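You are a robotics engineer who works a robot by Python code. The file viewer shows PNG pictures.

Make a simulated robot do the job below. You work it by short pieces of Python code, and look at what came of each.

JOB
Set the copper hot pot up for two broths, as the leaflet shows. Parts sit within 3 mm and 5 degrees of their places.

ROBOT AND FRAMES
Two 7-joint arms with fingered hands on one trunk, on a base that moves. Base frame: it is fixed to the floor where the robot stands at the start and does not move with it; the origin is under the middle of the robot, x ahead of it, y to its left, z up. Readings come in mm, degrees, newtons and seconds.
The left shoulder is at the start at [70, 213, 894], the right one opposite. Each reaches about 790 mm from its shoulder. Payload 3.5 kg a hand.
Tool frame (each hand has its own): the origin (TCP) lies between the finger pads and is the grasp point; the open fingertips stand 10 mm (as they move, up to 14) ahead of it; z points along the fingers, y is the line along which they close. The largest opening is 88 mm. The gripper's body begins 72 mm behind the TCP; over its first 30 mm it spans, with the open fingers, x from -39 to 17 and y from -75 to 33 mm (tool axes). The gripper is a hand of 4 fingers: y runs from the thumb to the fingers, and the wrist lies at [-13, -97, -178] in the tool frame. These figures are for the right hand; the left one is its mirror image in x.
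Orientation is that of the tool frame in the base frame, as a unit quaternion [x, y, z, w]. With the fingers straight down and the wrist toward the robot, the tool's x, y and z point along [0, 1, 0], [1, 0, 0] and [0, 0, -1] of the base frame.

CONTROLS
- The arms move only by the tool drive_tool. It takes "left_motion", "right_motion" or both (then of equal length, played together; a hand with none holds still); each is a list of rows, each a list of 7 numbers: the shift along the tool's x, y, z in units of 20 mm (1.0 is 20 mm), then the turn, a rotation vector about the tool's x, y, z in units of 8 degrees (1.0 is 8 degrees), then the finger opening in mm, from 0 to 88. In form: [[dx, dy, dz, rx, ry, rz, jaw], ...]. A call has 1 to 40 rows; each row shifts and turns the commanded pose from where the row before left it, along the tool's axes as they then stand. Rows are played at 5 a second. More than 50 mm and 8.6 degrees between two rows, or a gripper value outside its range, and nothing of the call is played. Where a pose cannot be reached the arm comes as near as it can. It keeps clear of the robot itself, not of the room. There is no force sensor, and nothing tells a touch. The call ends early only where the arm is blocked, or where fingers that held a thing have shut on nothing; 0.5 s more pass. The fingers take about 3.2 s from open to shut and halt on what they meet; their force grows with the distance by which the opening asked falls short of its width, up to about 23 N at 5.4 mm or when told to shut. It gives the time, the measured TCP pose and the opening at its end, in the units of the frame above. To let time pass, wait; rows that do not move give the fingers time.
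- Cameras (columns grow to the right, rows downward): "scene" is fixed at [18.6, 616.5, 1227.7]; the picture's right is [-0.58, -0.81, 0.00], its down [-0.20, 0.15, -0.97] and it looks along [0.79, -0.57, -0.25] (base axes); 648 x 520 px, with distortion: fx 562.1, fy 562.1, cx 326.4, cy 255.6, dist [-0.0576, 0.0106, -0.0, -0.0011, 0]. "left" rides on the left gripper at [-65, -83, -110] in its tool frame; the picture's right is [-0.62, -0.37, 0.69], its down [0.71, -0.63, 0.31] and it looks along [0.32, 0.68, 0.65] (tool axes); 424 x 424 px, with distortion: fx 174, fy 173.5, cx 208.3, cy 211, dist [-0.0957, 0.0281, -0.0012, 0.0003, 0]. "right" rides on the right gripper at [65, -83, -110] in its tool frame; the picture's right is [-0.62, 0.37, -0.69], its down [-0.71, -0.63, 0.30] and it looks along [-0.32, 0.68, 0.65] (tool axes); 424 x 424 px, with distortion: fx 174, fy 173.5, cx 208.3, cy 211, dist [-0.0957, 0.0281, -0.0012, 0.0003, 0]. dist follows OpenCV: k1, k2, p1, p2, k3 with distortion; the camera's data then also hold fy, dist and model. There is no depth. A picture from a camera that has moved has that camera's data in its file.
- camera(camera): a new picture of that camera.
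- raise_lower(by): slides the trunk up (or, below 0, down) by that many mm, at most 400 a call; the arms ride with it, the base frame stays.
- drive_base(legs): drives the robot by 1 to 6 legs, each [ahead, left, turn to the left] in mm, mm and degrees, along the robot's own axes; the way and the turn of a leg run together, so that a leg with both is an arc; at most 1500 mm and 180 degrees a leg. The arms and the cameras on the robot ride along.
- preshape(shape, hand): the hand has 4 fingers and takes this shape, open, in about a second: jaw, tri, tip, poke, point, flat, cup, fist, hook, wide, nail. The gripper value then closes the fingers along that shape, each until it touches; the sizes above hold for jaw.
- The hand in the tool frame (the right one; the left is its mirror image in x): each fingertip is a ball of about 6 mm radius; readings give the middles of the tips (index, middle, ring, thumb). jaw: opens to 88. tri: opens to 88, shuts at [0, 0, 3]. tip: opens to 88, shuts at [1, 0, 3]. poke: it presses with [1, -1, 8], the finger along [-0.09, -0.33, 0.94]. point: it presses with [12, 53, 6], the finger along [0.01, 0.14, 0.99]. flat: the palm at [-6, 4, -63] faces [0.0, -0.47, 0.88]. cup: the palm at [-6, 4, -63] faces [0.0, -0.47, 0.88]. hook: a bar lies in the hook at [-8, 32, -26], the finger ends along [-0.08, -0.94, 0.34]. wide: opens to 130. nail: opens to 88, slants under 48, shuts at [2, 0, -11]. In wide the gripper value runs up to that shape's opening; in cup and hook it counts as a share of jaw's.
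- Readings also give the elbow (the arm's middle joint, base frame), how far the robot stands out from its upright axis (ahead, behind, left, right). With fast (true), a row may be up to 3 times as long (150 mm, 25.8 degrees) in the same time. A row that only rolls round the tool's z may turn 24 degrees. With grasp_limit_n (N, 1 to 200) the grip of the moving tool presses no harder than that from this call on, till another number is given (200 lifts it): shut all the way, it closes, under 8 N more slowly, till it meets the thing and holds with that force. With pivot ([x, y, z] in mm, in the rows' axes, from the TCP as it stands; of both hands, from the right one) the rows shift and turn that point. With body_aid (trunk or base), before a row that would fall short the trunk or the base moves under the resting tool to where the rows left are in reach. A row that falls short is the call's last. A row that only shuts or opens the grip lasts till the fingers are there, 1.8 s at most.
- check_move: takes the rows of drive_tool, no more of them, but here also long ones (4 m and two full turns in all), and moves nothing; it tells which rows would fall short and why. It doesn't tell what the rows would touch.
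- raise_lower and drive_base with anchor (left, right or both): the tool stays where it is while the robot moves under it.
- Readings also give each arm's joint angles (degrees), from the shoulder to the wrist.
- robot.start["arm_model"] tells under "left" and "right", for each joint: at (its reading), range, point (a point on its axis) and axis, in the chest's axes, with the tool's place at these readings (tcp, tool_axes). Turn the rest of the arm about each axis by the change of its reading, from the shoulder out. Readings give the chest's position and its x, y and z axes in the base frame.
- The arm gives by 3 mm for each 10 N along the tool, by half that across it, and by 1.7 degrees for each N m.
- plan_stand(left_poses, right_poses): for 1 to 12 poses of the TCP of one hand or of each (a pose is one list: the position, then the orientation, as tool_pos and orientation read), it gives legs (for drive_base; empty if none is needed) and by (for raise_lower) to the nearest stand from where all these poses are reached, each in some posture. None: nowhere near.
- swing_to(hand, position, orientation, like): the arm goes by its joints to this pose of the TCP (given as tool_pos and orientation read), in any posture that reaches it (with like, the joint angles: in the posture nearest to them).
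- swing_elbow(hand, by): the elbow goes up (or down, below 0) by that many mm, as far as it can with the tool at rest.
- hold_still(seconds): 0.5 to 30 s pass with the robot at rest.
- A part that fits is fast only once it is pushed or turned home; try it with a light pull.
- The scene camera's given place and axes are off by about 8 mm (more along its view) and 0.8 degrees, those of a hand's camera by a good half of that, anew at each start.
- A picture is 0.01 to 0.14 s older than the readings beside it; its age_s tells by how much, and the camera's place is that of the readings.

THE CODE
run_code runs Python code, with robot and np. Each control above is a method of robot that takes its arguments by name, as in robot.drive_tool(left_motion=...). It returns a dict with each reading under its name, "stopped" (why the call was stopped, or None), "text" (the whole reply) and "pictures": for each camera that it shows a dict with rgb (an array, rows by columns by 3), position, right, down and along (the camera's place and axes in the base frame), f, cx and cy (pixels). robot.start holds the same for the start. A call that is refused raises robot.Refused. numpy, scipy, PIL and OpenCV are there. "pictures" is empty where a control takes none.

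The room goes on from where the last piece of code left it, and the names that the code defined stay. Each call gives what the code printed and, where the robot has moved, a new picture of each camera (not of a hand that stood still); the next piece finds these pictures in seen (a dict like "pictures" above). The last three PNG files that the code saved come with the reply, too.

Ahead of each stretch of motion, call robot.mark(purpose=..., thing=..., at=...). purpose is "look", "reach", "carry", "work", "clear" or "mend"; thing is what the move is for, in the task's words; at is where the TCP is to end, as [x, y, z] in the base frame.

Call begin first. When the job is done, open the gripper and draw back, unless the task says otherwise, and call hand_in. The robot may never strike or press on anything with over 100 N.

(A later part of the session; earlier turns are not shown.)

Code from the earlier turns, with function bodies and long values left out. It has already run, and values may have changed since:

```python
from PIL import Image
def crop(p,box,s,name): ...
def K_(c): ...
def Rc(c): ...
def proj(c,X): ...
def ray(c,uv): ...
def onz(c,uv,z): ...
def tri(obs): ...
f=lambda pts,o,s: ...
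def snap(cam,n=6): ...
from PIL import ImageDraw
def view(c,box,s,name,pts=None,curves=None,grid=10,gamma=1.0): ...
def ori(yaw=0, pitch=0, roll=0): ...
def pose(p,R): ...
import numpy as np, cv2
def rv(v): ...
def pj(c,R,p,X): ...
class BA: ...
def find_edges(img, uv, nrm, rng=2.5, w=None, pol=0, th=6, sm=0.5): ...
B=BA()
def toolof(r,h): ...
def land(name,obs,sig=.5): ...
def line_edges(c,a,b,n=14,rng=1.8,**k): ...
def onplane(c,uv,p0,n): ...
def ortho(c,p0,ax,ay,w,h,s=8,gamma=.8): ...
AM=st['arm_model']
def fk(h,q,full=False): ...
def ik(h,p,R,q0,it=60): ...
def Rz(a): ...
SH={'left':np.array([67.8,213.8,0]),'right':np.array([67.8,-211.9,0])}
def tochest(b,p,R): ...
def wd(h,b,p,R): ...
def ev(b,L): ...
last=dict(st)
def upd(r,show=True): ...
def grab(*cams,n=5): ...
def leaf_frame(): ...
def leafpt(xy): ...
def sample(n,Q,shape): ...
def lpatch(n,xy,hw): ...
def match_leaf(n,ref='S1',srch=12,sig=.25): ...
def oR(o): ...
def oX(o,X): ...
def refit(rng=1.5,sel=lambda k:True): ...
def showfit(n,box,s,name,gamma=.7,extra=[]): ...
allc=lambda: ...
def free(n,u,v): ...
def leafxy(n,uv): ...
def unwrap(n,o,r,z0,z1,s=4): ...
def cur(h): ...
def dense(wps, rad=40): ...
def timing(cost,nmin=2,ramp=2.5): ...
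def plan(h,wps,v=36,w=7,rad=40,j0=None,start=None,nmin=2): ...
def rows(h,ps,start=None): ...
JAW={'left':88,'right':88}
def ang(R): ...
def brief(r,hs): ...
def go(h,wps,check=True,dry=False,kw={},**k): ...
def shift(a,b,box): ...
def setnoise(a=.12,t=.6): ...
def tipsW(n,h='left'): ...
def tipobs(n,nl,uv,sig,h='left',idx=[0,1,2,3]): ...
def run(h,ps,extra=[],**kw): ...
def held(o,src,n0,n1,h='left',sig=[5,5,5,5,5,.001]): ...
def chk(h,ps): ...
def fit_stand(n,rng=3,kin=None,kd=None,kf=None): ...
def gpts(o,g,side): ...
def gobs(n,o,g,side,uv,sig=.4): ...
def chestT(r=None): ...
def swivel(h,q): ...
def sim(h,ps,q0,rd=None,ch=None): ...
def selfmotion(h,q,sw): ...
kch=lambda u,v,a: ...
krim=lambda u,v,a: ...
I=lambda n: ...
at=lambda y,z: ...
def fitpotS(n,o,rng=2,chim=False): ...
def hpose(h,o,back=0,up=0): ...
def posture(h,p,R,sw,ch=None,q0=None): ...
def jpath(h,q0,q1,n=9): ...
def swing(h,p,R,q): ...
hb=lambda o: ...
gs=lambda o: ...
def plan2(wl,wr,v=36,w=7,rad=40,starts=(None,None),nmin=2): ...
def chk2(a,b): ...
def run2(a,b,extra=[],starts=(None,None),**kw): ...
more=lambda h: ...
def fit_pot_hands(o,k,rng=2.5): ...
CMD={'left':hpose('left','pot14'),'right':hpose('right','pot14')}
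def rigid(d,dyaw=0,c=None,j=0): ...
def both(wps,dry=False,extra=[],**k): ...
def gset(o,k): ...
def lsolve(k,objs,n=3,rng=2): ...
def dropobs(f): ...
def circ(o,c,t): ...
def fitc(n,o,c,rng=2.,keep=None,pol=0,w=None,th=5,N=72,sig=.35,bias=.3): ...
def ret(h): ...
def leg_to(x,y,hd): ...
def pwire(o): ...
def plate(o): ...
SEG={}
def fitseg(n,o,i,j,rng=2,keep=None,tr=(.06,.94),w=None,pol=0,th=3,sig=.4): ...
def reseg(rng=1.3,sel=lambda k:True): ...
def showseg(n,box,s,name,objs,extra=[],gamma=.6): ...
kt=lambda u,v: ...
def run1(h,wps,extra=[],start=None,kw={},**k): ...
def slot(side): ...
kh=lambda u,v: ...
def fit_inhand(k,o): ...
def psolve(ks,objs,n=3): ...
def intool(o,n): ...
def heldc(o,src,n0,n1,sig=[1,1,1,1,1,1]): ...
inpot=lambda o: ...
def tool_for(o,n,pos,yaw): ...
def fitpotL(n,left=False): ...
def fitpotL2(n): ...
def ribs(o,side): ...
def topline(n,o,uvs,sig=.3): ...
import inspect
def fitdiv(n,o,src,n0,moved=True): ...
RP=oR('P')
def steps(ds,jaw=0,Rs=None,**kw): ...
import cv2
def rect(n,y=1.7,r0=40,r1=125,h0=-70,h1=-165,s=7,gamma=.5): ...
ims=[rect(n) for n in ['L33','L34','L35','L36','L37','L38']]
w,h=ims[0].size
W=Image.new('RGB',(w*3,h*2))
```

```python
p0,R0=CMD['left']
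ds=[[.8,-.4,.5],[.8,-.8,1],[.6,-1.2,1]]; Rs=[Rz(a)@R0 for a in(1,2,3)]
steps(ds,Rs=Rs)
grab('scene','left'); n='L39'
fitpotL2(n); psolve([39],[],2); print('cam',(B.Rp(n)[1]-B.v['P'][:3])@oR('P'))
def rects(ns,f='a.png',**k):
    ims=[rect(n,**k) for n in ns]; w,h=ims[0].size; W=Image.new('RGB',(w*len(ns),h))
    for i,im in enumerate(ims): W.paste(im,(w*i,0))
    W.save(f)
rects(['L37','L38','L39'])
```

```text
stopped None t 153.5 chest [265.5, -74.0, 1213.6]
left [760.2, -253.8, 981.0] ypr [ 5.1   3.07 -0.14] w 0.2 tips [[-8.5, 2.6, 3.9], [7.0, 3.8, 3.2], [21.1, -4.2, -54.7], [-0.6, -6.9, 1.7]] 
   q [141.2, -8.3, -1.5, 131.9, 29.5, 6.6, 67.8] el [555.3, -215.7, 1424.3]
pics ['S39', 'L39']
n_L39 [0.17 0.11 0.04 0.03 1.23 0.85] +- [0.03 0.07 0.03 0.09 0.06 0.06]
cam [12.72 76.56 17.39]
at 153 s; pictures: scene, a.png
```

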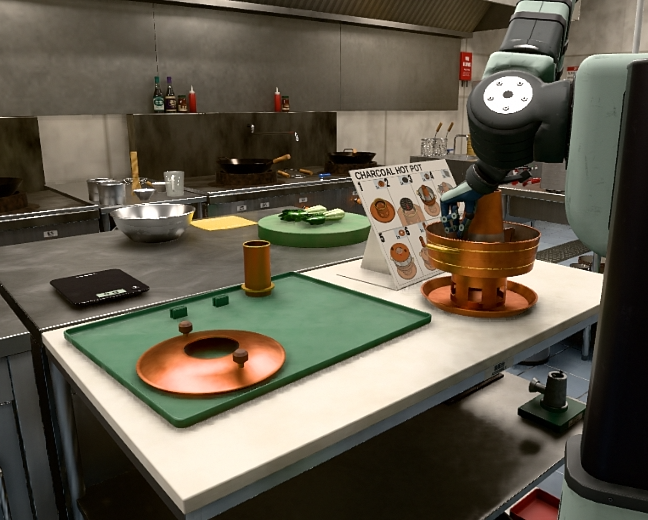

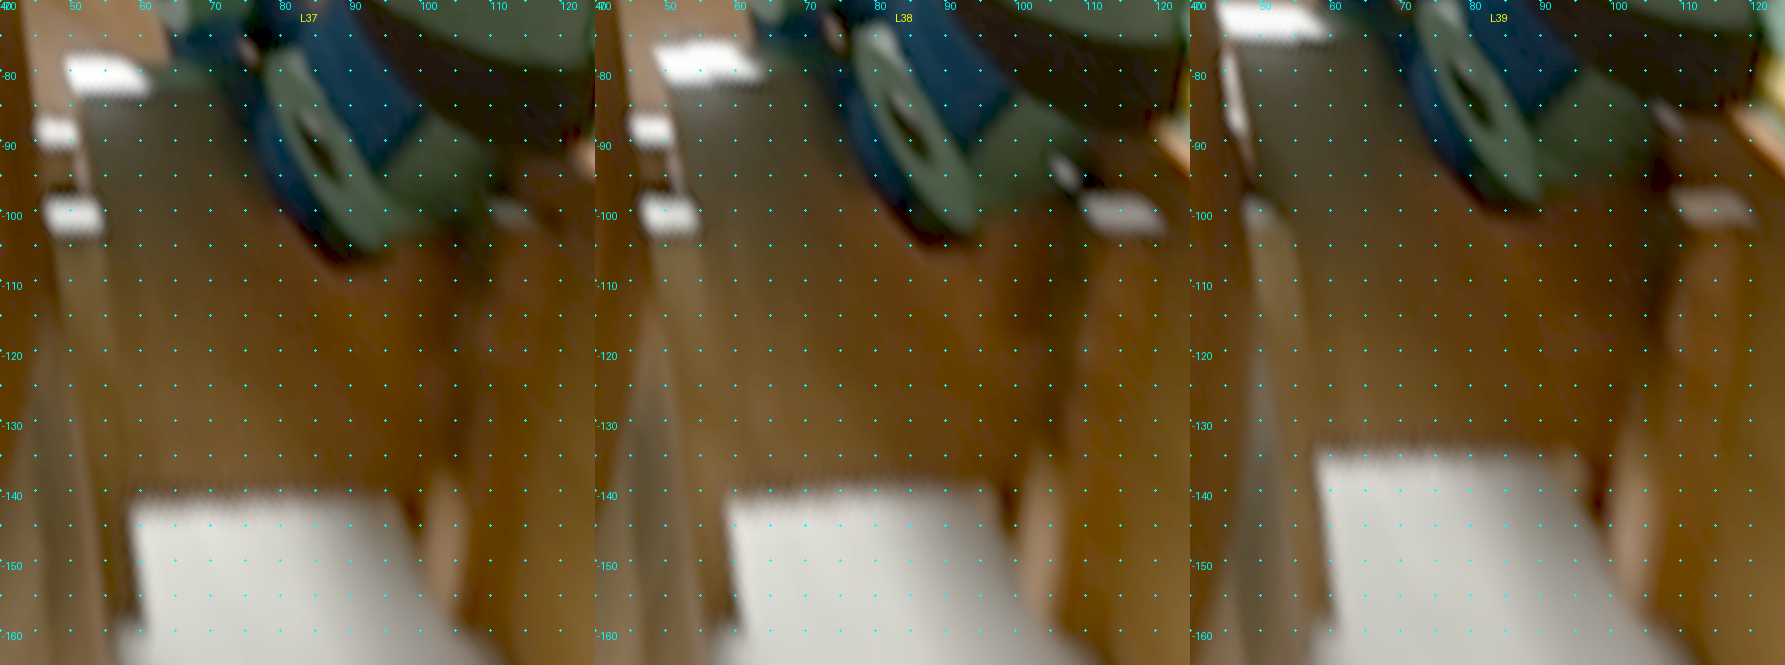

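```python
steps([[.7,.1,-1.5],[1.3,.3,-5],[1.5,.5,-9]])
grab('scene','left'); n='L40'
fitpotL2(n); psolve([40],[],2); print('cam',(B.Rp(n)[1]-B.v['P'][:3])@oR('P'))
rects(['L38','L39','L40'])
```

```text
stopped None t 154.4 chest [265.8, -74.0, 1213.6]
left [758.9, -252.0, 972.3] ypr [ 5.1   3.07 -0.14] w 0.2 tips [[-8.5, 2.6, 3.9], [7.0, 3.8, 3.2], [21.1, -4.2, -54.7], [-0.6, -6.9, 1.7]] 
   q [139.2, -8.3, -1.6, 131.8, 29.8, 8.2, 69.0] el [557.3, -218.7, 1413.6]
pics ['S40', 'L40']
n_L40 [ 0.06  0.    0.05 -0.85  0.43 -0.05] +- [0.03 0.07 0.03 0.09 0.07 0.05]
cam [14.7  76.83  7.67]
at 154 s; pictures: scene, left, a.png
```

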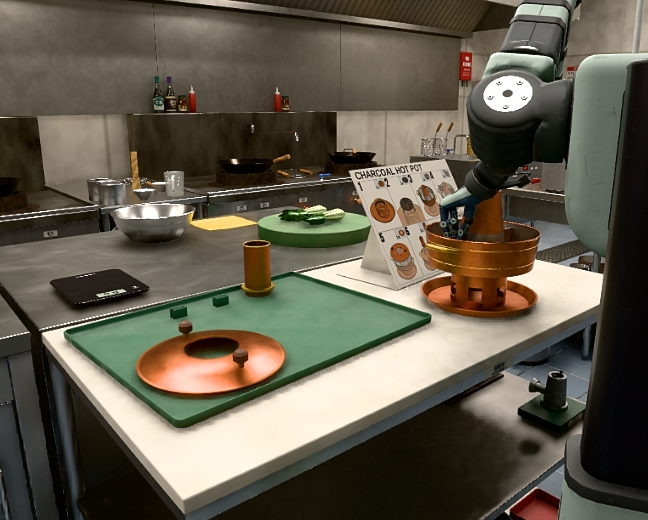

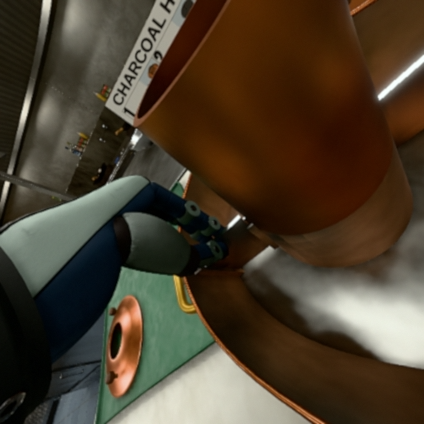

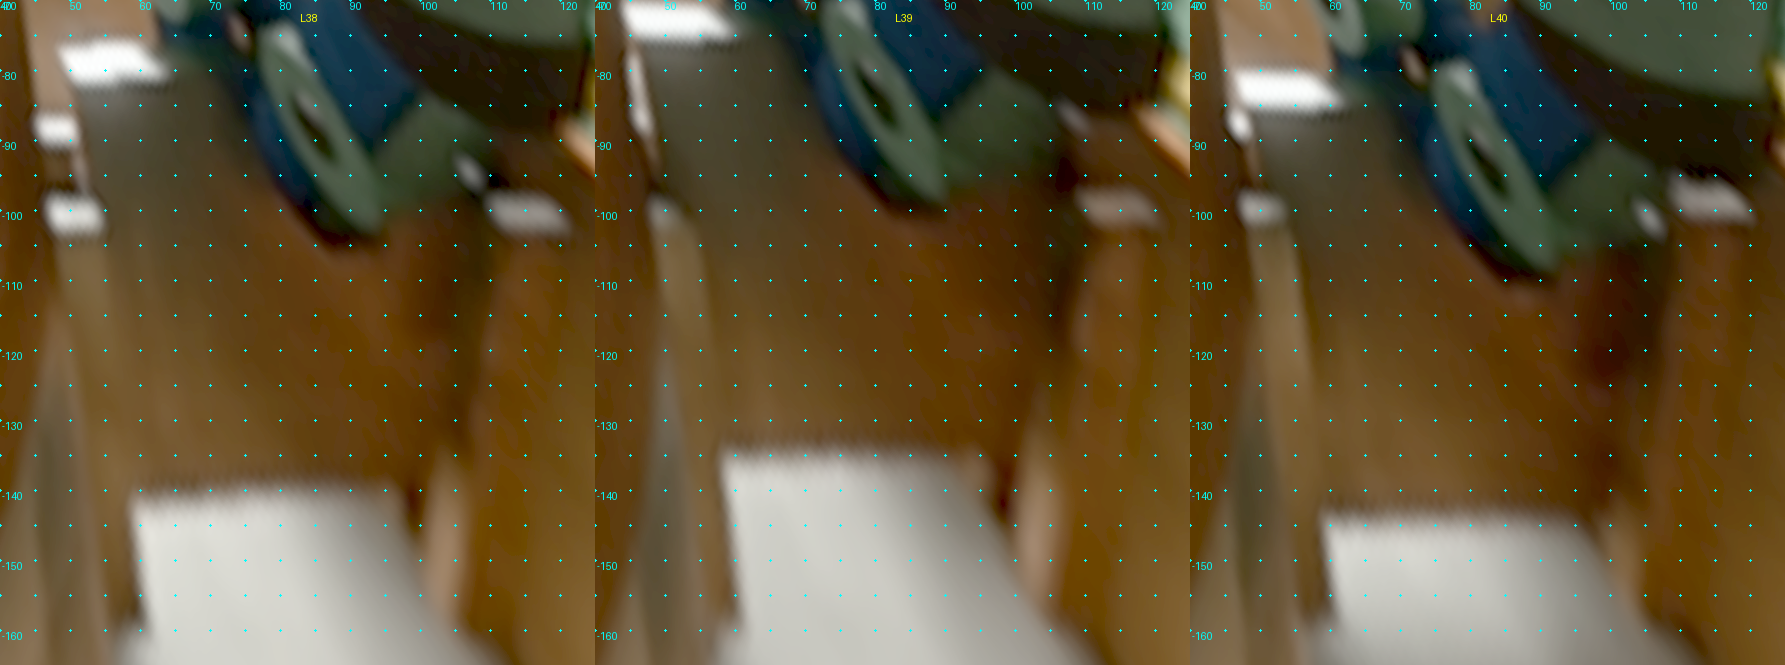

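```python
steps([[.2,.1,-4],[.3,.2,-8],[.3,.2,-11]])
grab('scene','left'); n='L41'
fitpotL2(n); psolve([41],[],2); print('cam',(B.Rp(n)[1]-B.v['P'][:3])@oR('P'))
rects(['L39','L40','L41'])
```

```text
stopped None t 155.3 chest [265.1, -72.5, 1213.6]
left [759.2, -251.7, 964.0] ypr [ 5.1   3.39 -0.31] w 0.2 tips [[-8.5, 2.6, 3.9], [7.0, 3.8, 3.2], [21.1, -4.2, -54.7], [-0.6, -6.9, 1.7]] 
   q [137.2, -8.4, -1.7, 131.3, 30.1, 9.4, 69.9] el [562.5, -225.2, 1409.3]
pics ['S41', 'L41']
n_L41 [ 0.09  0.04  0.08 -0.    0.96 -0.07] +- [0.03 0.07 0.03 0.09 0.08 0.06]
cam [15.26 77.64 -0.32]
at 155 s; pictures: scene, left, a.png
```

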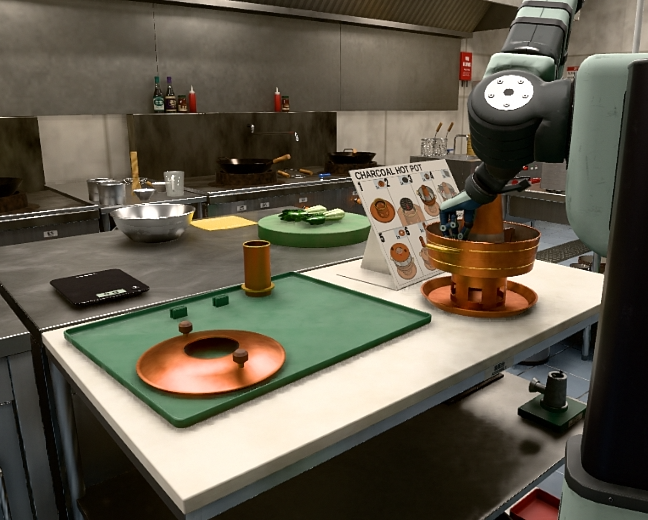

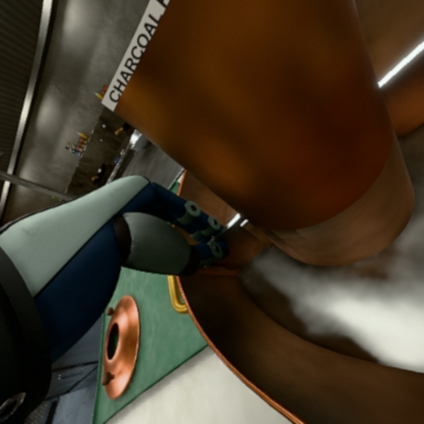

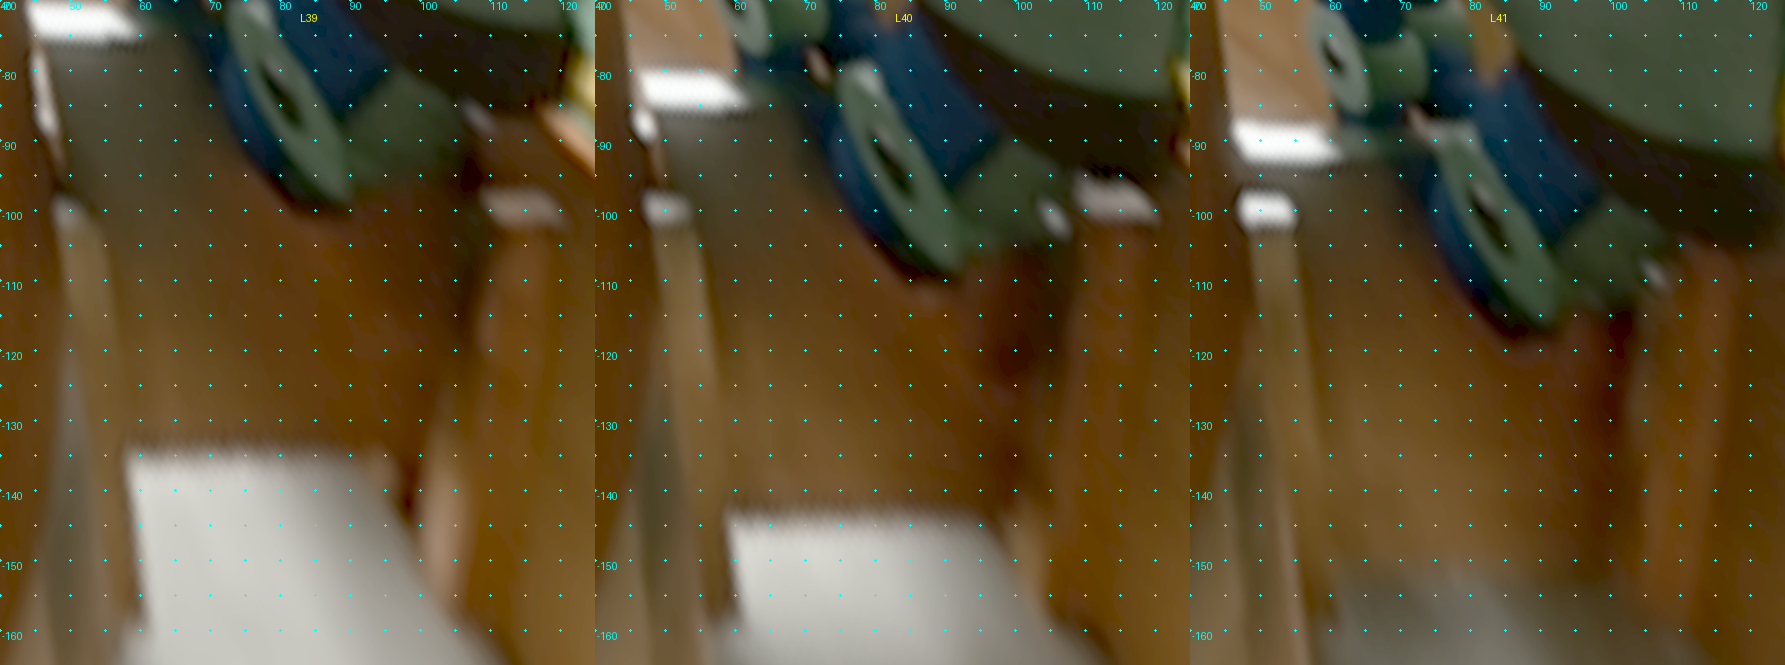

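```python
p0,R0=CMD['left']
robot.mark(purpose='clear',thing='second divider',at=[758,-245,1030])
steps([[0,0,2]],jaw=20)
grab('scene','left'); n='L42'
fitpotL2(n); psolve([42],[],2); print('cam',(B.Rp(n)[1]-B.v['P'][:3])@oR('P'))
rects(['L41','L42'])
print([ (n,((B.Rp(n)[1]-B.v['P'][:3])@oR('P')).round()) for n in B.pics if n[0]=='L' and 25<=int(n[1:])<=31])
```

```text
stopped None t 156.0 chest [264.8, -74.0, 1213.0]
left [760.3, -250.6, 962.7] ypr [ 5.1   3.07 -0.14] w 0.2 tips [[-7.9, 4.5, 4.0], [6.8, 6.0, 3.7], [21.1, -4.2, -54.7], [0.9, -8.4, 2.9]] 
   q [137.2, -8.4, -1.7, 131.3, 30.0, 9.3, 69.9] el [560.3, -226.5, 1406.5]
pics ['S42', 'L42']
n_L42 [ 0.05 -0.04 -0.05 -0.16  1.13  0.36] +- [0.03 0.07 0.03 0.09 0.07 0.07]
cam [15.76 76.71 -1.27]
[('L25', array([ 386., -243.,  -21.])), ('L26', array([-144.,   76.,   68.])), ('L27', array([-146.,   79.,   25.])), ('L28', array([-146.,   81.,   -2.])), ('L29', array([-157.,   72.,   65.])), ('L30', array([ 483., -245.,  -60.])), ('L31', array([ 485., -239.,  -85.]))]
at 156 s; pictures: scene, left, a.png
```

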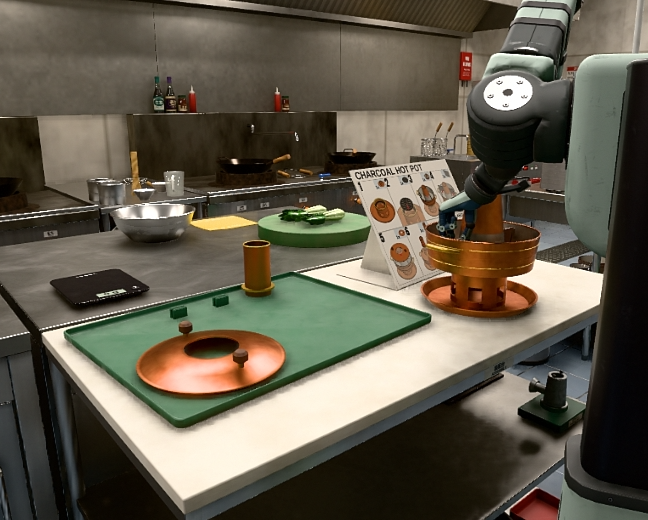

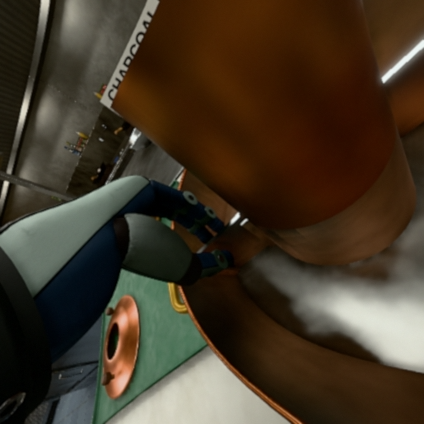

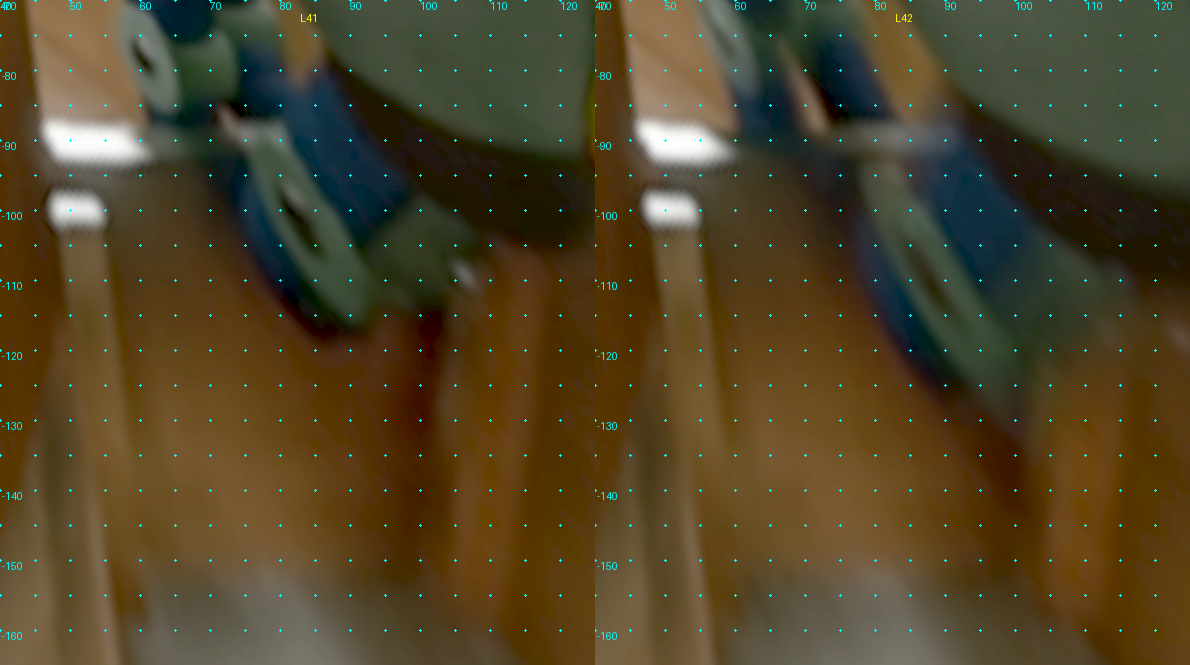

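```python
p0,R0=CMD['left']
r=run1('left',[(p0+[0,1,14],R0,20),(np.array([756,-238,1030.]),ori(3,3,0),24)],v=22,rad=8)
grab('scene','left'); n='L43'
fitpotL2(n); psolve([43],[],2); print('cam',(B.Rp(n)[1]-B.v['P'][:3])@oR('P'))
a=rect('L43'); b=rect('L29',r0=-125,r1=-40); c=rect('L28',r0=-125,r1=-40)
W=Image.new('RGB',(a.width*3,a.height)); [W.paste(x,(a.width*i,0)) for i,x in enumerate([c,b,a])]; W.save('a.png')
showfit('L43',(0,0,424,424),2.4,'b.png')
```

```text
6 rows
stopped None t 158.1 chest [264.4, -73.7, 1213.1]
left [753.6, -237.7, 1029.0] ypr [2.84 3.16 0.  ] w 21.0 tips [[-7.0, 16.6, 4.1], [6.7, 18.1, 3.3], [21.3, -6.6, -46.1], [0.5, -17.6, 2.5]] 
   q [153.4, -7.2, -2.2, 137.5, 27.9, 3.5, 60.7] el [534.9, -168.8, 1461.1]
   err [-2.4  0.3 -1. ] swivel -12.0
pics ['S43', 'L43']
n_L43 [ 0.01 -0.   -0.01  0.44  0.55  0.25] +- [0.03 0.07 0.03 0.12 0.07 0.11]
cam [32.35 84.15 66.13]
at 158 s; pictures: scene, left, a.png, b.png
```

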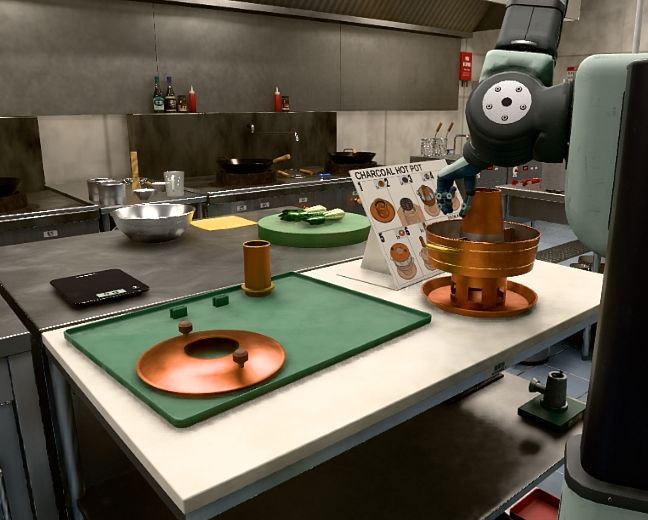

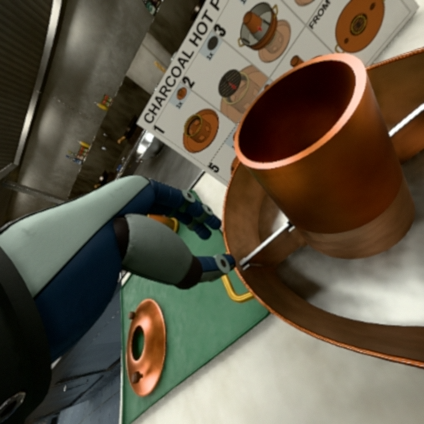

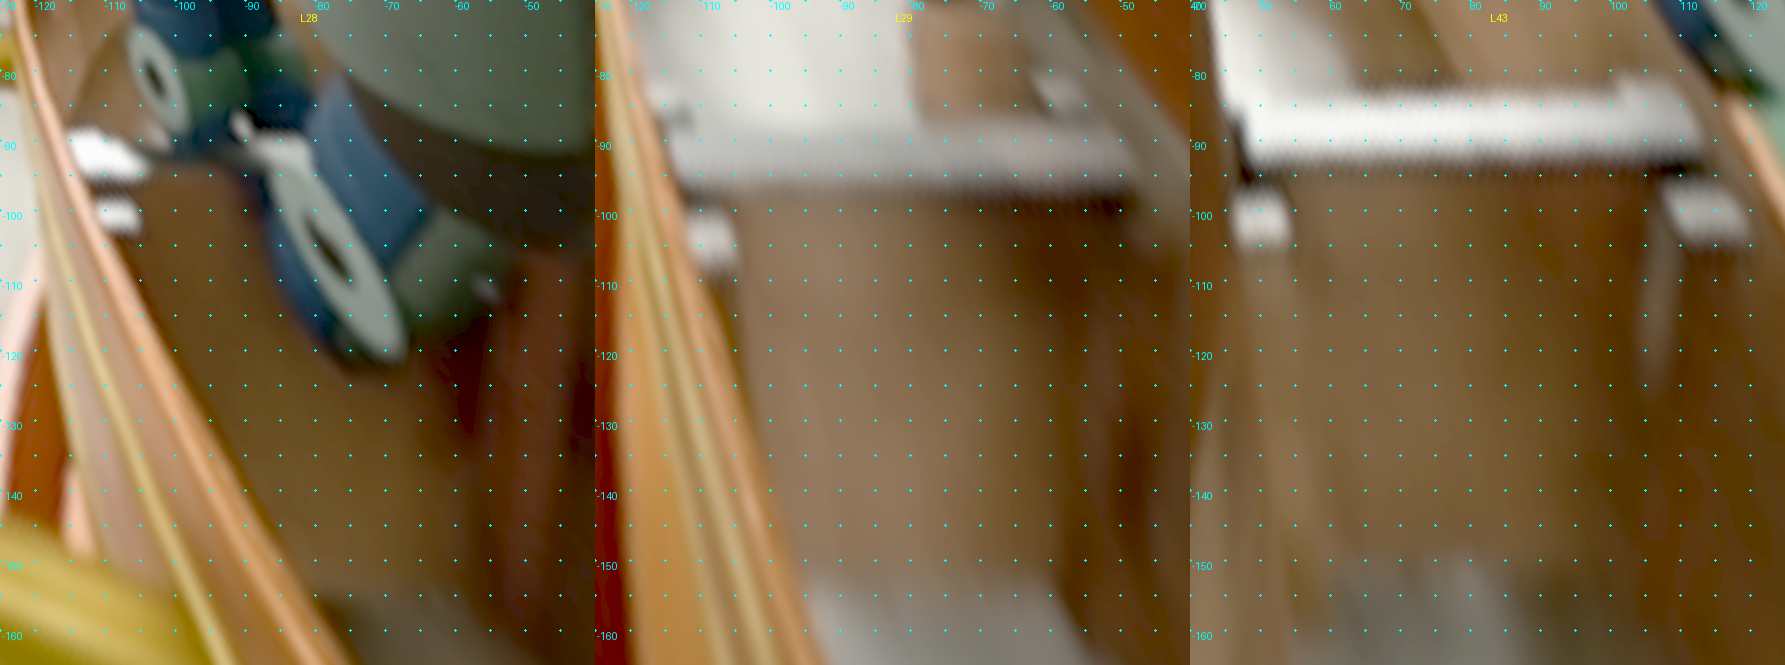

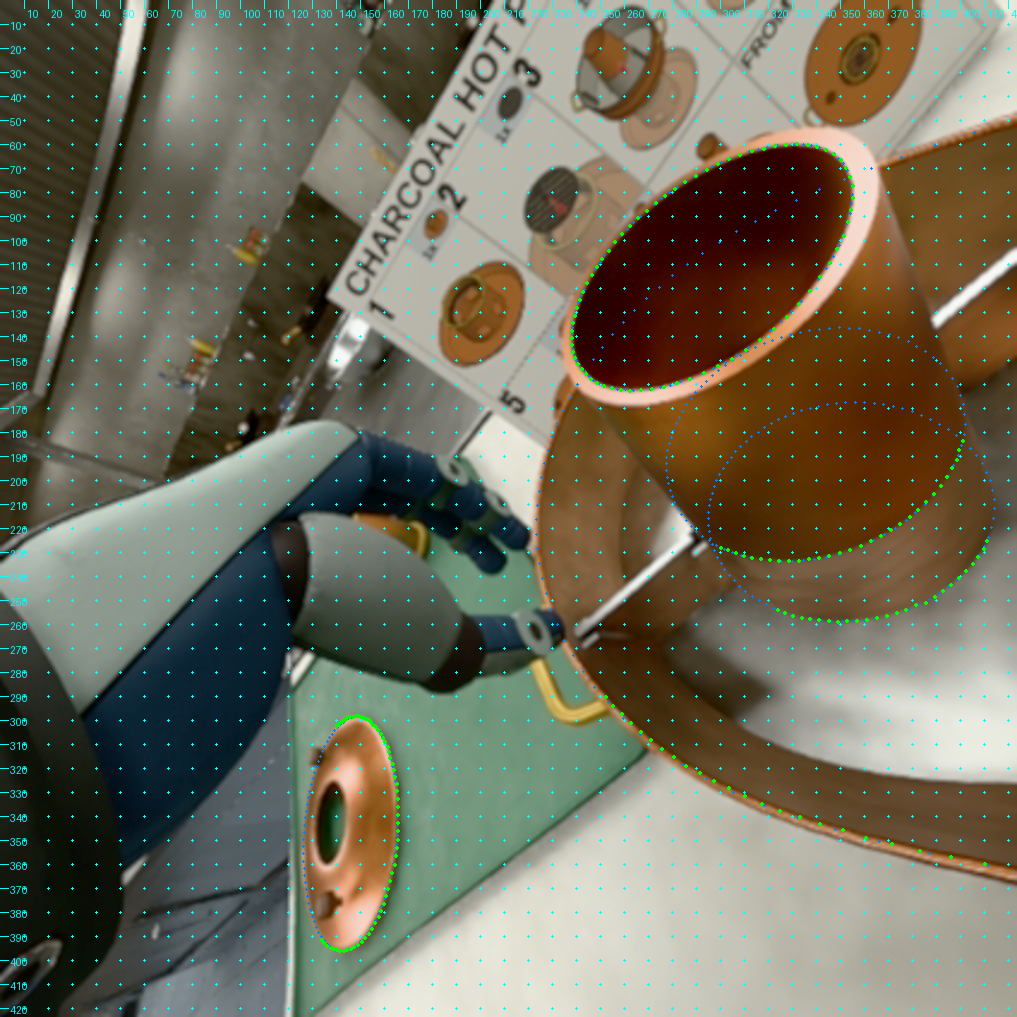

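```python
print(B.v['lid'],B.v['lid_out'],B.v['lid_in'])
cand=[]
for n in B.pics:
    R_,p_=B.Rp(n); X=B.v['lid'][:3]; 
    uv=B.proj(n,[X])[0]; d=np.linalg.norm(X-p_)
    if (R_@(X-p_))[2]>0.45*d and 0<uv[0]<424 and 0<uv[1]<424 and n[0]!='S': cand.append((round(d),n,uv.round()))
print(sorted(cand,key=lambda x:x[0]))
ims=[]
for d,n,uv in sorted(cand,key=lambda x:x[0])[:5]+[(0,'S43',0)]:
    q=B.proj(n,circ('lid','lid_out',np.linspace(0,6.28,40))); c=(q.min(0)+q.max(0))/2; s=(q.max(0)-q.min(0)).max()/2+8
    box=(int(c[0]-s),int(c[1]-s),int(c[0]-s)+int(2*s),int(c[1]-s)+int(2*s)); view(B.cam(n),box,640/int(2*s),'a.png',gamma=.8); im=Image.open('a.png').copy(); ImageDraw.Draw(im).text((300,30),n,fill=(255,255,0)); ims.append(im)
W=Image.new('RGB',(640*3,640*2))
for i,im in enumerate(ims): W.paste(im,(640*(i%3),640*(i//3)))
W.save('a.png')
```

```text
[813.85 270.82 830.82   0.     0.    -0.  ] [121.5  -0. ] [44.88 18.98]
[(267, 'L16', array([132., 205.])), (281, 'L15', array([150., 213.])), (288, 'L17', array([147., 205.])), (334, 'L2', array([307., 357.])), (335, 'L3', array([304., 358.])), (372, 'L14', array([186., 203.])), (381, 'L21', array([252., 395.])), (383, 'L22', array([250., 397.])), (418, 'L13', array([222., 312.])), (518, 'L1', array([224., 332.])), (528, 'L20', array([92., 33.])), (531, 'L19', array([90., 33.])), (563, 'L18', array([115.,  55.])), (580, 'L0', array([205., 238.])), (645, 'L35', array([117., 350.])), (648, 'L42', array([120., 339.])), (649, 'L41', array([120., 339.])), (650, 'L36', array([124., 348.])), (650, 'L37', array([124., 348.])), (652, 'L38', array([125., 347.])), (652, 'L40', array([122., 339.])), (654, 'L34', array([125., 348.])), (657, 'L39', array([125., 339.])), (662, 'L43', array([143., 341.])), (675, 'L33', array([142., 340.])),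 (714, 'L8', array([ 94., 346.])), (727, 'L7', array([109., 345.])), (797, 'L28', array([105., 371.])), (806, 'L27', array([114., 369.])), (817, 'L26', array([119., 360.])), (827, 'L29', array([125., 369.]))]
at 158 s; pictures: a.png
```

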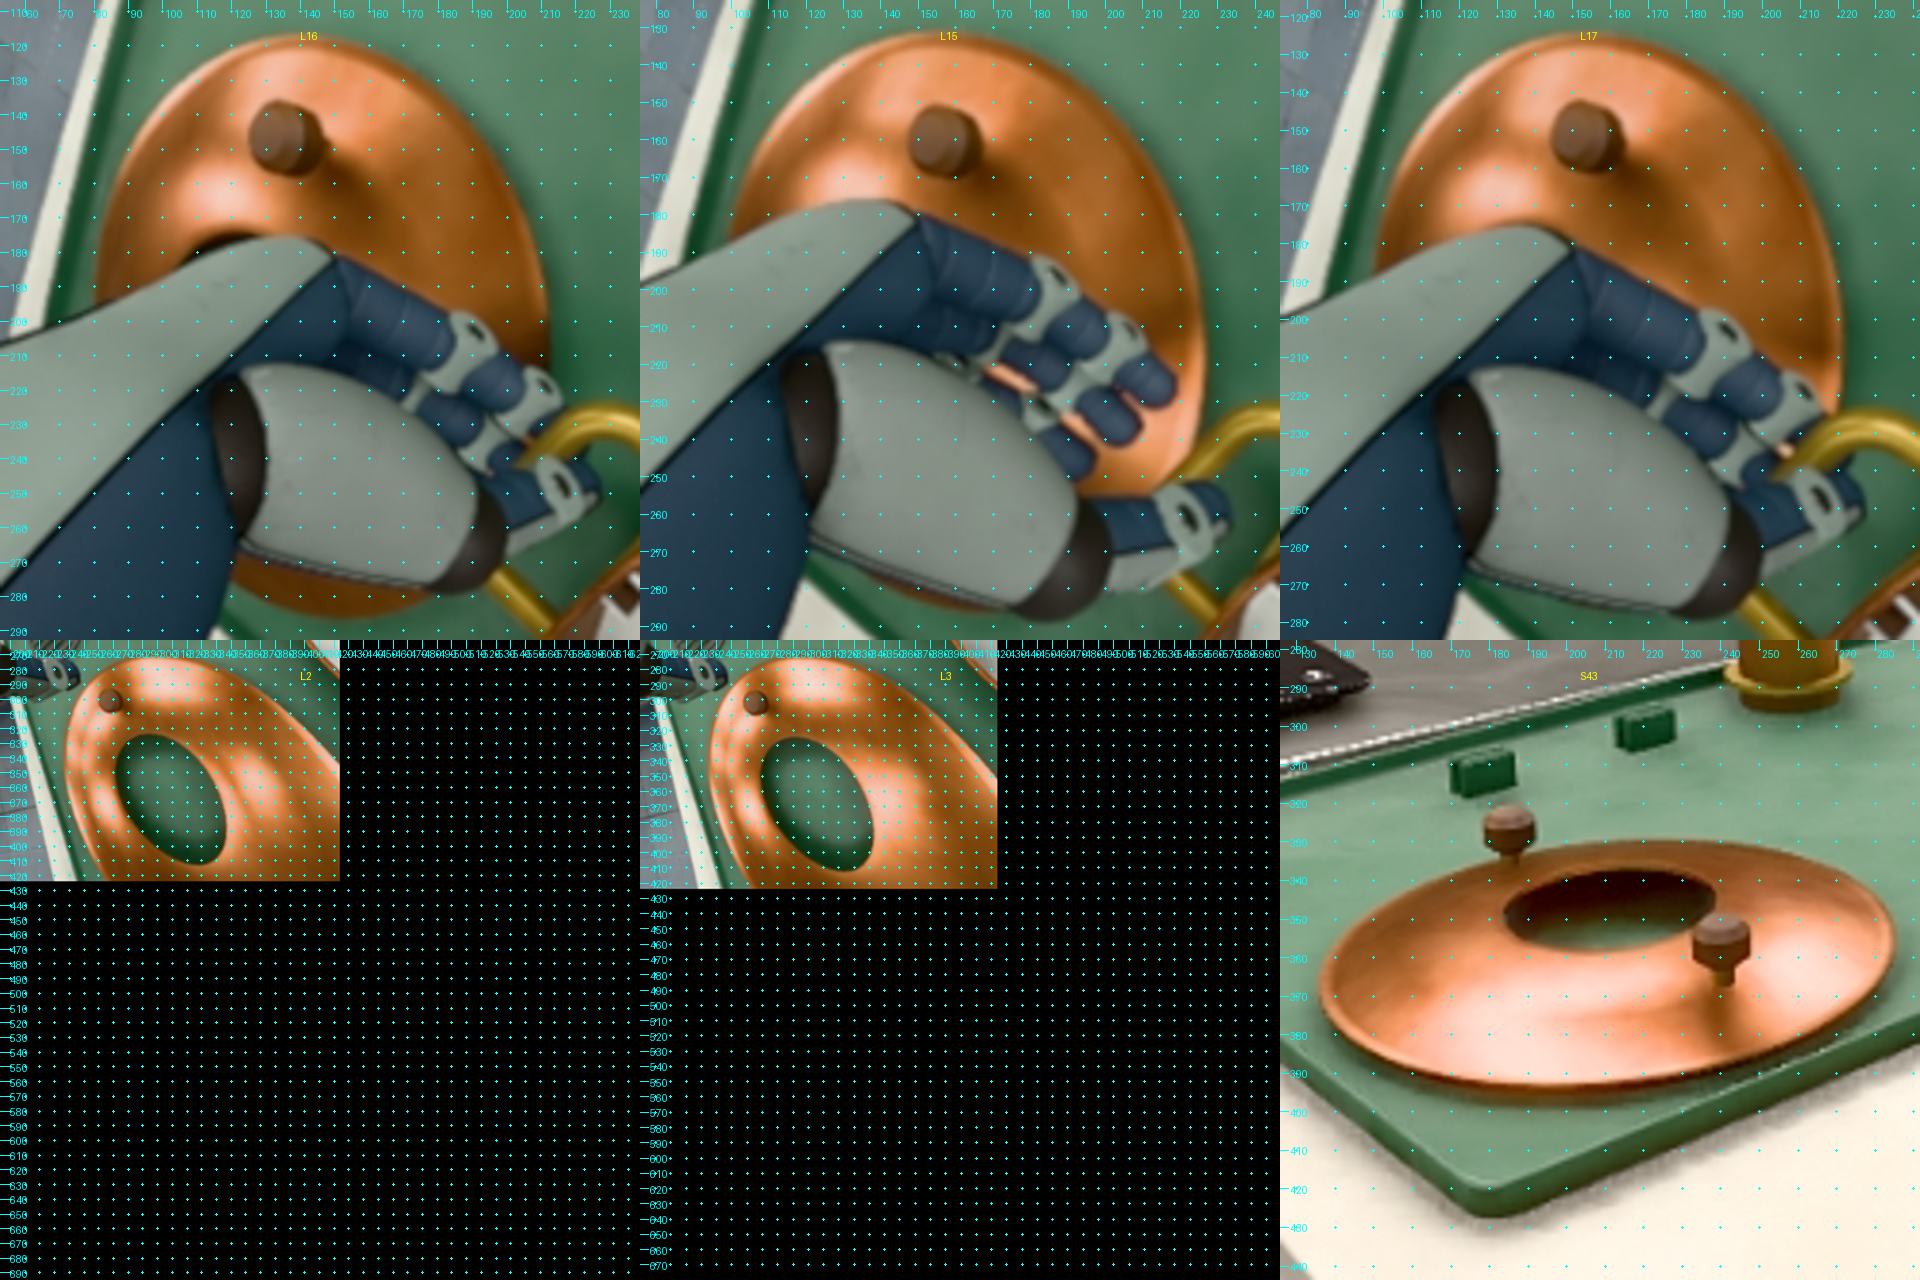

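```python
B.add('kn',[80,31],[5,5])
lidyaw=7.
def knobs(o='lid',yaw=None):
    r,h=B.v['kn']; 
    return oX(o,[[r,0,h],[-r,0,h]]) if yaw is None else B.v[o][:3]+np.array([[r,0,h],[-r,0,h]])@Rz(yaw).T
names=['S43','L16','L15','L17','L2','L3','L14','L13','L1','L0','L21','L43','L36']
W=Image.new('RGB',(280*7,280*4)); k=0; KB=[]
for n in names:
    for j,uv in enumerate(B.proj(n,knobs(yaw=lidyaw))):
        if not(5<uv[0]<420 and 5<uv[1]<420): continue
        box=(int(uv[0])-14,int(uv[1])-14,int(uv[0])+14,int(uv[1])+14); view(B.cam(n),box,10,'a.png',pts=[uv],gamma=.8,grid=5); im=Image.open('a.png').copy(); ImageDraw.Draw(im).text((120,262),'%s k%d'%(n,j),fill=(255,255,0)); W.paste(im,(280*(k%7),280*(k//7))); k+=1; KB.append((n,j,uv.round(1)))
W.save('a.png'); print(KB)
```

```text
[('S43', 0, array([185.8, 326.7])), ('S43', 1, array([238.6, 355.4])), ('L16', 0, array([134.8, 148. ])), ('L16', 1, array([ 99.1, 255.2])), ('L15', 0, array([156.5, 162.6])), ('L15', 1, array([119.9, 258.8])), ('L17', 0, array([152.6, 153.9])), ('L17', 1, array([116.5, 250. ])), ('L2', 0, array([268.4, 302.5])), ('L3', 0, array([266. , 303.2])), ('L14', 0, array([196.9, 167.8])), ('L14', 1, array([163.2, 236.7])), ('L13', 0, array([198. , 278.5])), ('L13', 1, array([231.6, 359.9])), ('L1', 0, array([202.1, 304.9])), ('L1', 1, array([234. , 372.5])), ('L0', 0, array([188.9, 221.4])), ('L0', 1, array([208.7, 254.3])), ('L21', 0, array([218. , 341.9])), ('L43', 0, array([131.7, 315.5])), ('L43', 1, array([135.7, 375.9])), ('L36', 0, array([112.4, 320.4])), ('L36', 1, array([111.4, 387.9]))]
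at 158 s; pictures: a.png
```

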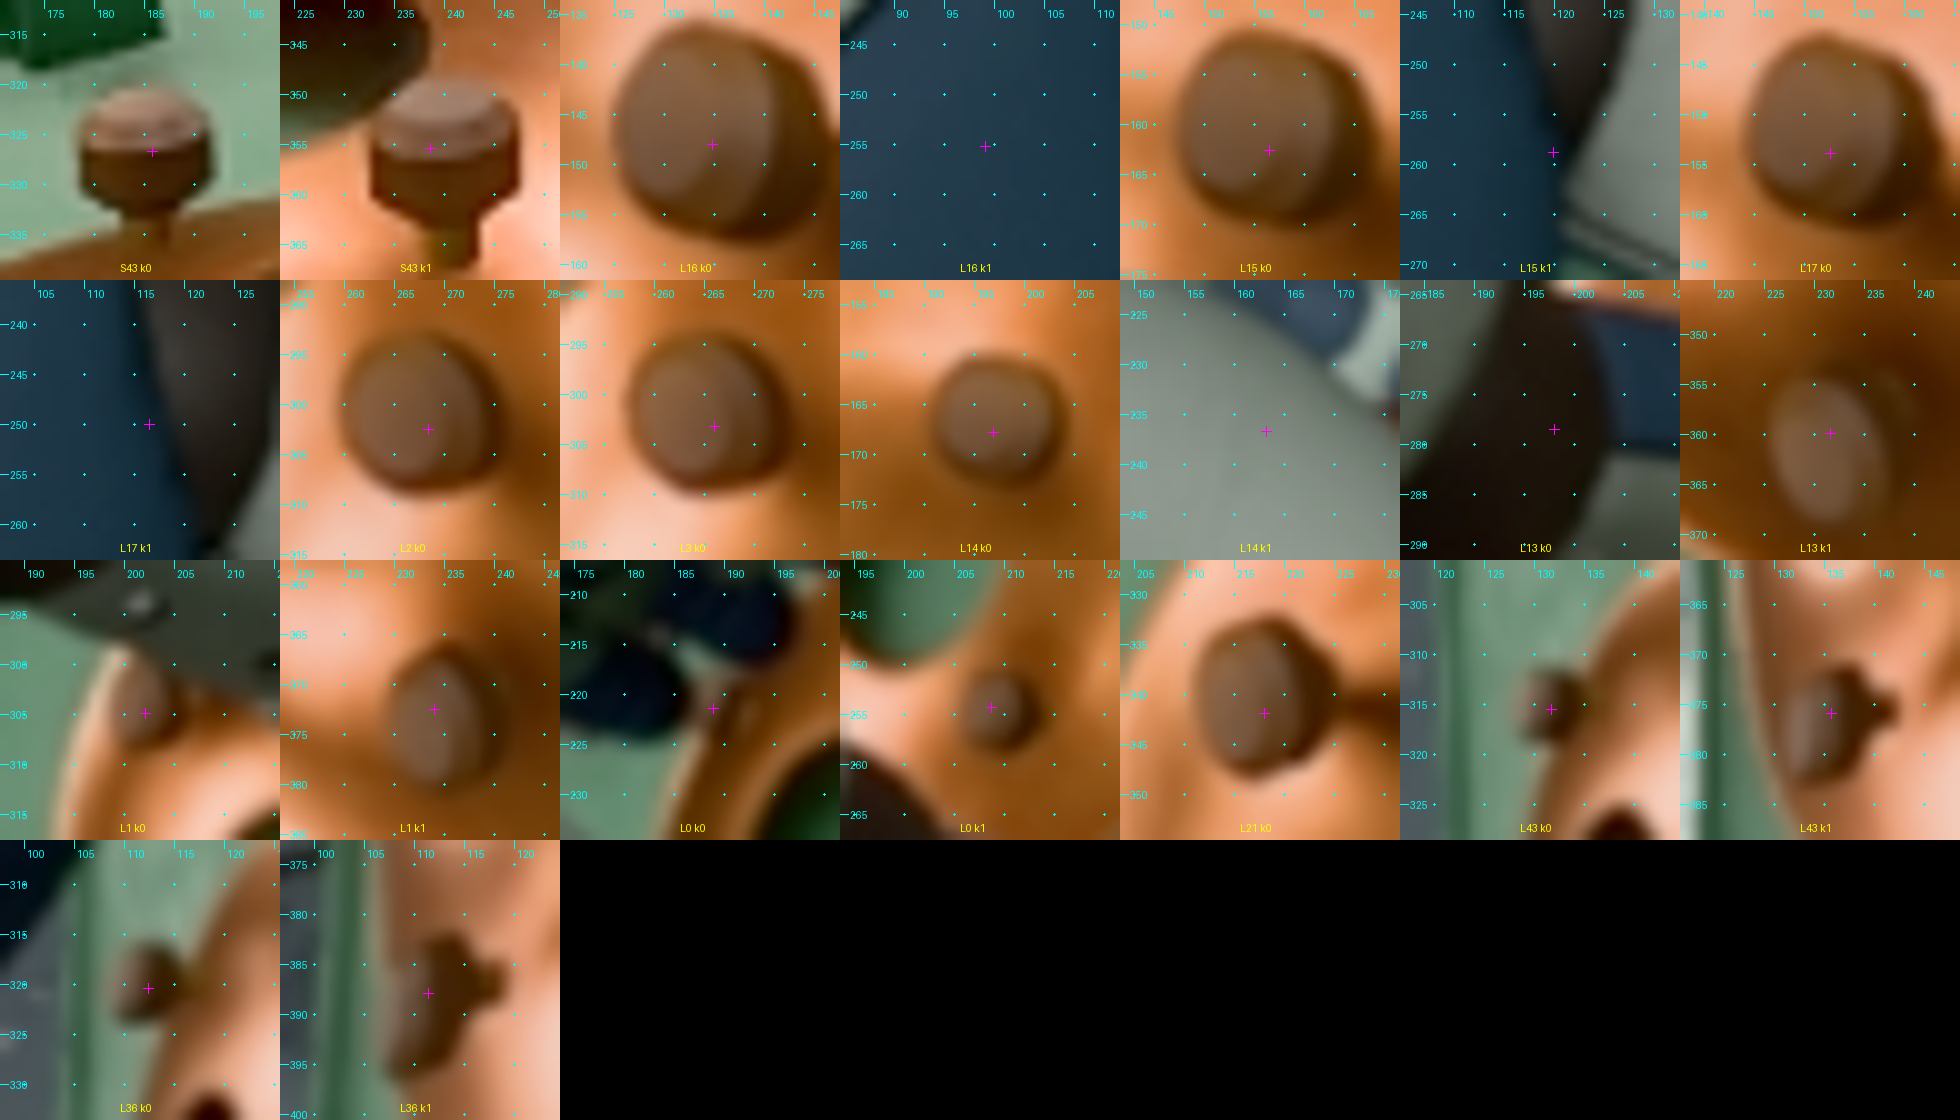

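```python
K0={'S43':(185.3,327.0),'L16':(135.7,146.8),'L15':(157.3,160.7),'L17':(153.6,152.0),'L2':(267.6,301.3),'L3':(265.3,302.1),'L14':(197.5,166.6),'L21':(218.0,340.3),'L43':(131.5,315.2),'L36':(112.5,319.8)}
K1={'S43':(239.9,355.9),'L0':(209.6,254.8),'L1':(234.7,373.2),'L43':(135.6,377.0),'L36':(111.8,389.2)}
k0,e=tri([(B.cam(n),np.array(u)) for n,u in K0.items()]); print(k0,e)
k1,e=tri([(B.cam(n),np.array(u)) for n,u in K1.items()]); print(k1,e)
print((k0+k1)/2,np.linalg.norm(k0-k1)/2,np.degrees(np.arctan2(*(k0-k1)[[1,0]])))
c=B.cam('S43'); 
for k,w in((k0,13.7),(k1,15.2)): d=(k-c['position'])@c['along']; print(d,w*d/562)
# heights along near knob axis
for v in (348.3,352.5,359.3,363.5,367.5):
    zs=np.arange(830,880,.1); uv=B.proj('S43',np.c_[np.full(len(zs),k1[0]),np.full(len(zs),k1[1]),zs]); print(v,zs[np.argmin(abs(uv[:,1]-v))])
print(AM['left']['range'],AM['right']['range'],SH)
print(last['text'])
```

```text
[895.28 281.19 861.17] [array([-0.3, -0.2]), array([-0.1, -0.5]), array([-0.1,  0.3]), array([-0.3,  0.4]), array([ 0.2, -0.1]), array([ 0. , -0.1]), array([-0.1,  0.1]), array([-0.3,  0.3]), array([ 0.3, -0.3]), array([0., 0.])]
[732.22 260.01 861.45] [array([ 0., -0.]), array([-0.3, -0. ]), array([0.2, 0.4]), array([ 0.4, -0.1]), array([-0.2, -0.1])]
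[813.75 270.6  861.31] 82.21581978322573 7.400150263924717
973.2038446305481 23.724008312168166
857.8095241558058 23.20054229033496
348.3 874.10000000001
352.5 867.1000000000084
359.3 855.8000000000059
363.5 848.7000000000043
367.5 842.0000000000027
[[-66.0, 170.0], [-23.0, 147.0], [-147.0, 147.0], [2.0, 144.0], [-84.0, 84.0], [-115.0, 115.0], [-172.0, 172.0]] [[-66.0, 170.0], [-23.0, 147.0], [-147.0, 147.0], [2.0, 144.0], [-84.0, 84.0], [-115.0, 115.0], [-172.0, 172.0]] {'left': array([ 67.8, 213.8,   0. ]), 'right': array([  67.8, -211.9,    0. ])}
time_s: 158.1
left_tool_pos: [753.6, -237.7, 1029.0]
left_orientation: [0.689, 0.724, 0.02, 0.019]
left_gripper_width: 21.0
left_shape: tri
left_fingertips: [[-7.0, 16.6, 4.1], [6.7, 18.1, 3.3], [21.3, -6.6, -46.1], [0.5, -17.6, 2.5]]
left_joint angles: [153.4, -7.2, -2.2, 137.5, 27.9, 3.5, 60.7]
left_elbow: [534.9, -168.8, 1461.1]
right_tool_pos: [279.0, -586.9, 1091.1]
right_orientation: [0.958, 0.287, -0.001, 0.0]
right_gripper_width: 38.5
right_shape: jaw
right_fingertips: [[4.9, 25.4, 4.1], [-8.7, 26.1, 4.2], [-23.2, 26.7, -0.2], [-1.3, -26.9, 2.2]]
right_joint angles: [165.4, -3.4, -19.8, 132.5, -18.2, 1.8, -12.0]
right_elbow: [178.7, -322.6, 1493.4]
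left joints allow a turn about the tool's z of: [250.0, -170.0]
trunk travel left (down, up): [-777.0, 63.0]
robot x, y, heading: [265.8, -67.6, -58.2]
stands out: [502.0, 265.0, 378.0, 320.0]
chest position: [264.4, -73.7, 1213.1]
chest axes: [[0.5264, -0.8502, -0.0023], [0.8502, 0.5264, 0.0002], [0.001, -0.0021, 1.0]]
at 158 s; pictures: none, as the robot has not moved
```

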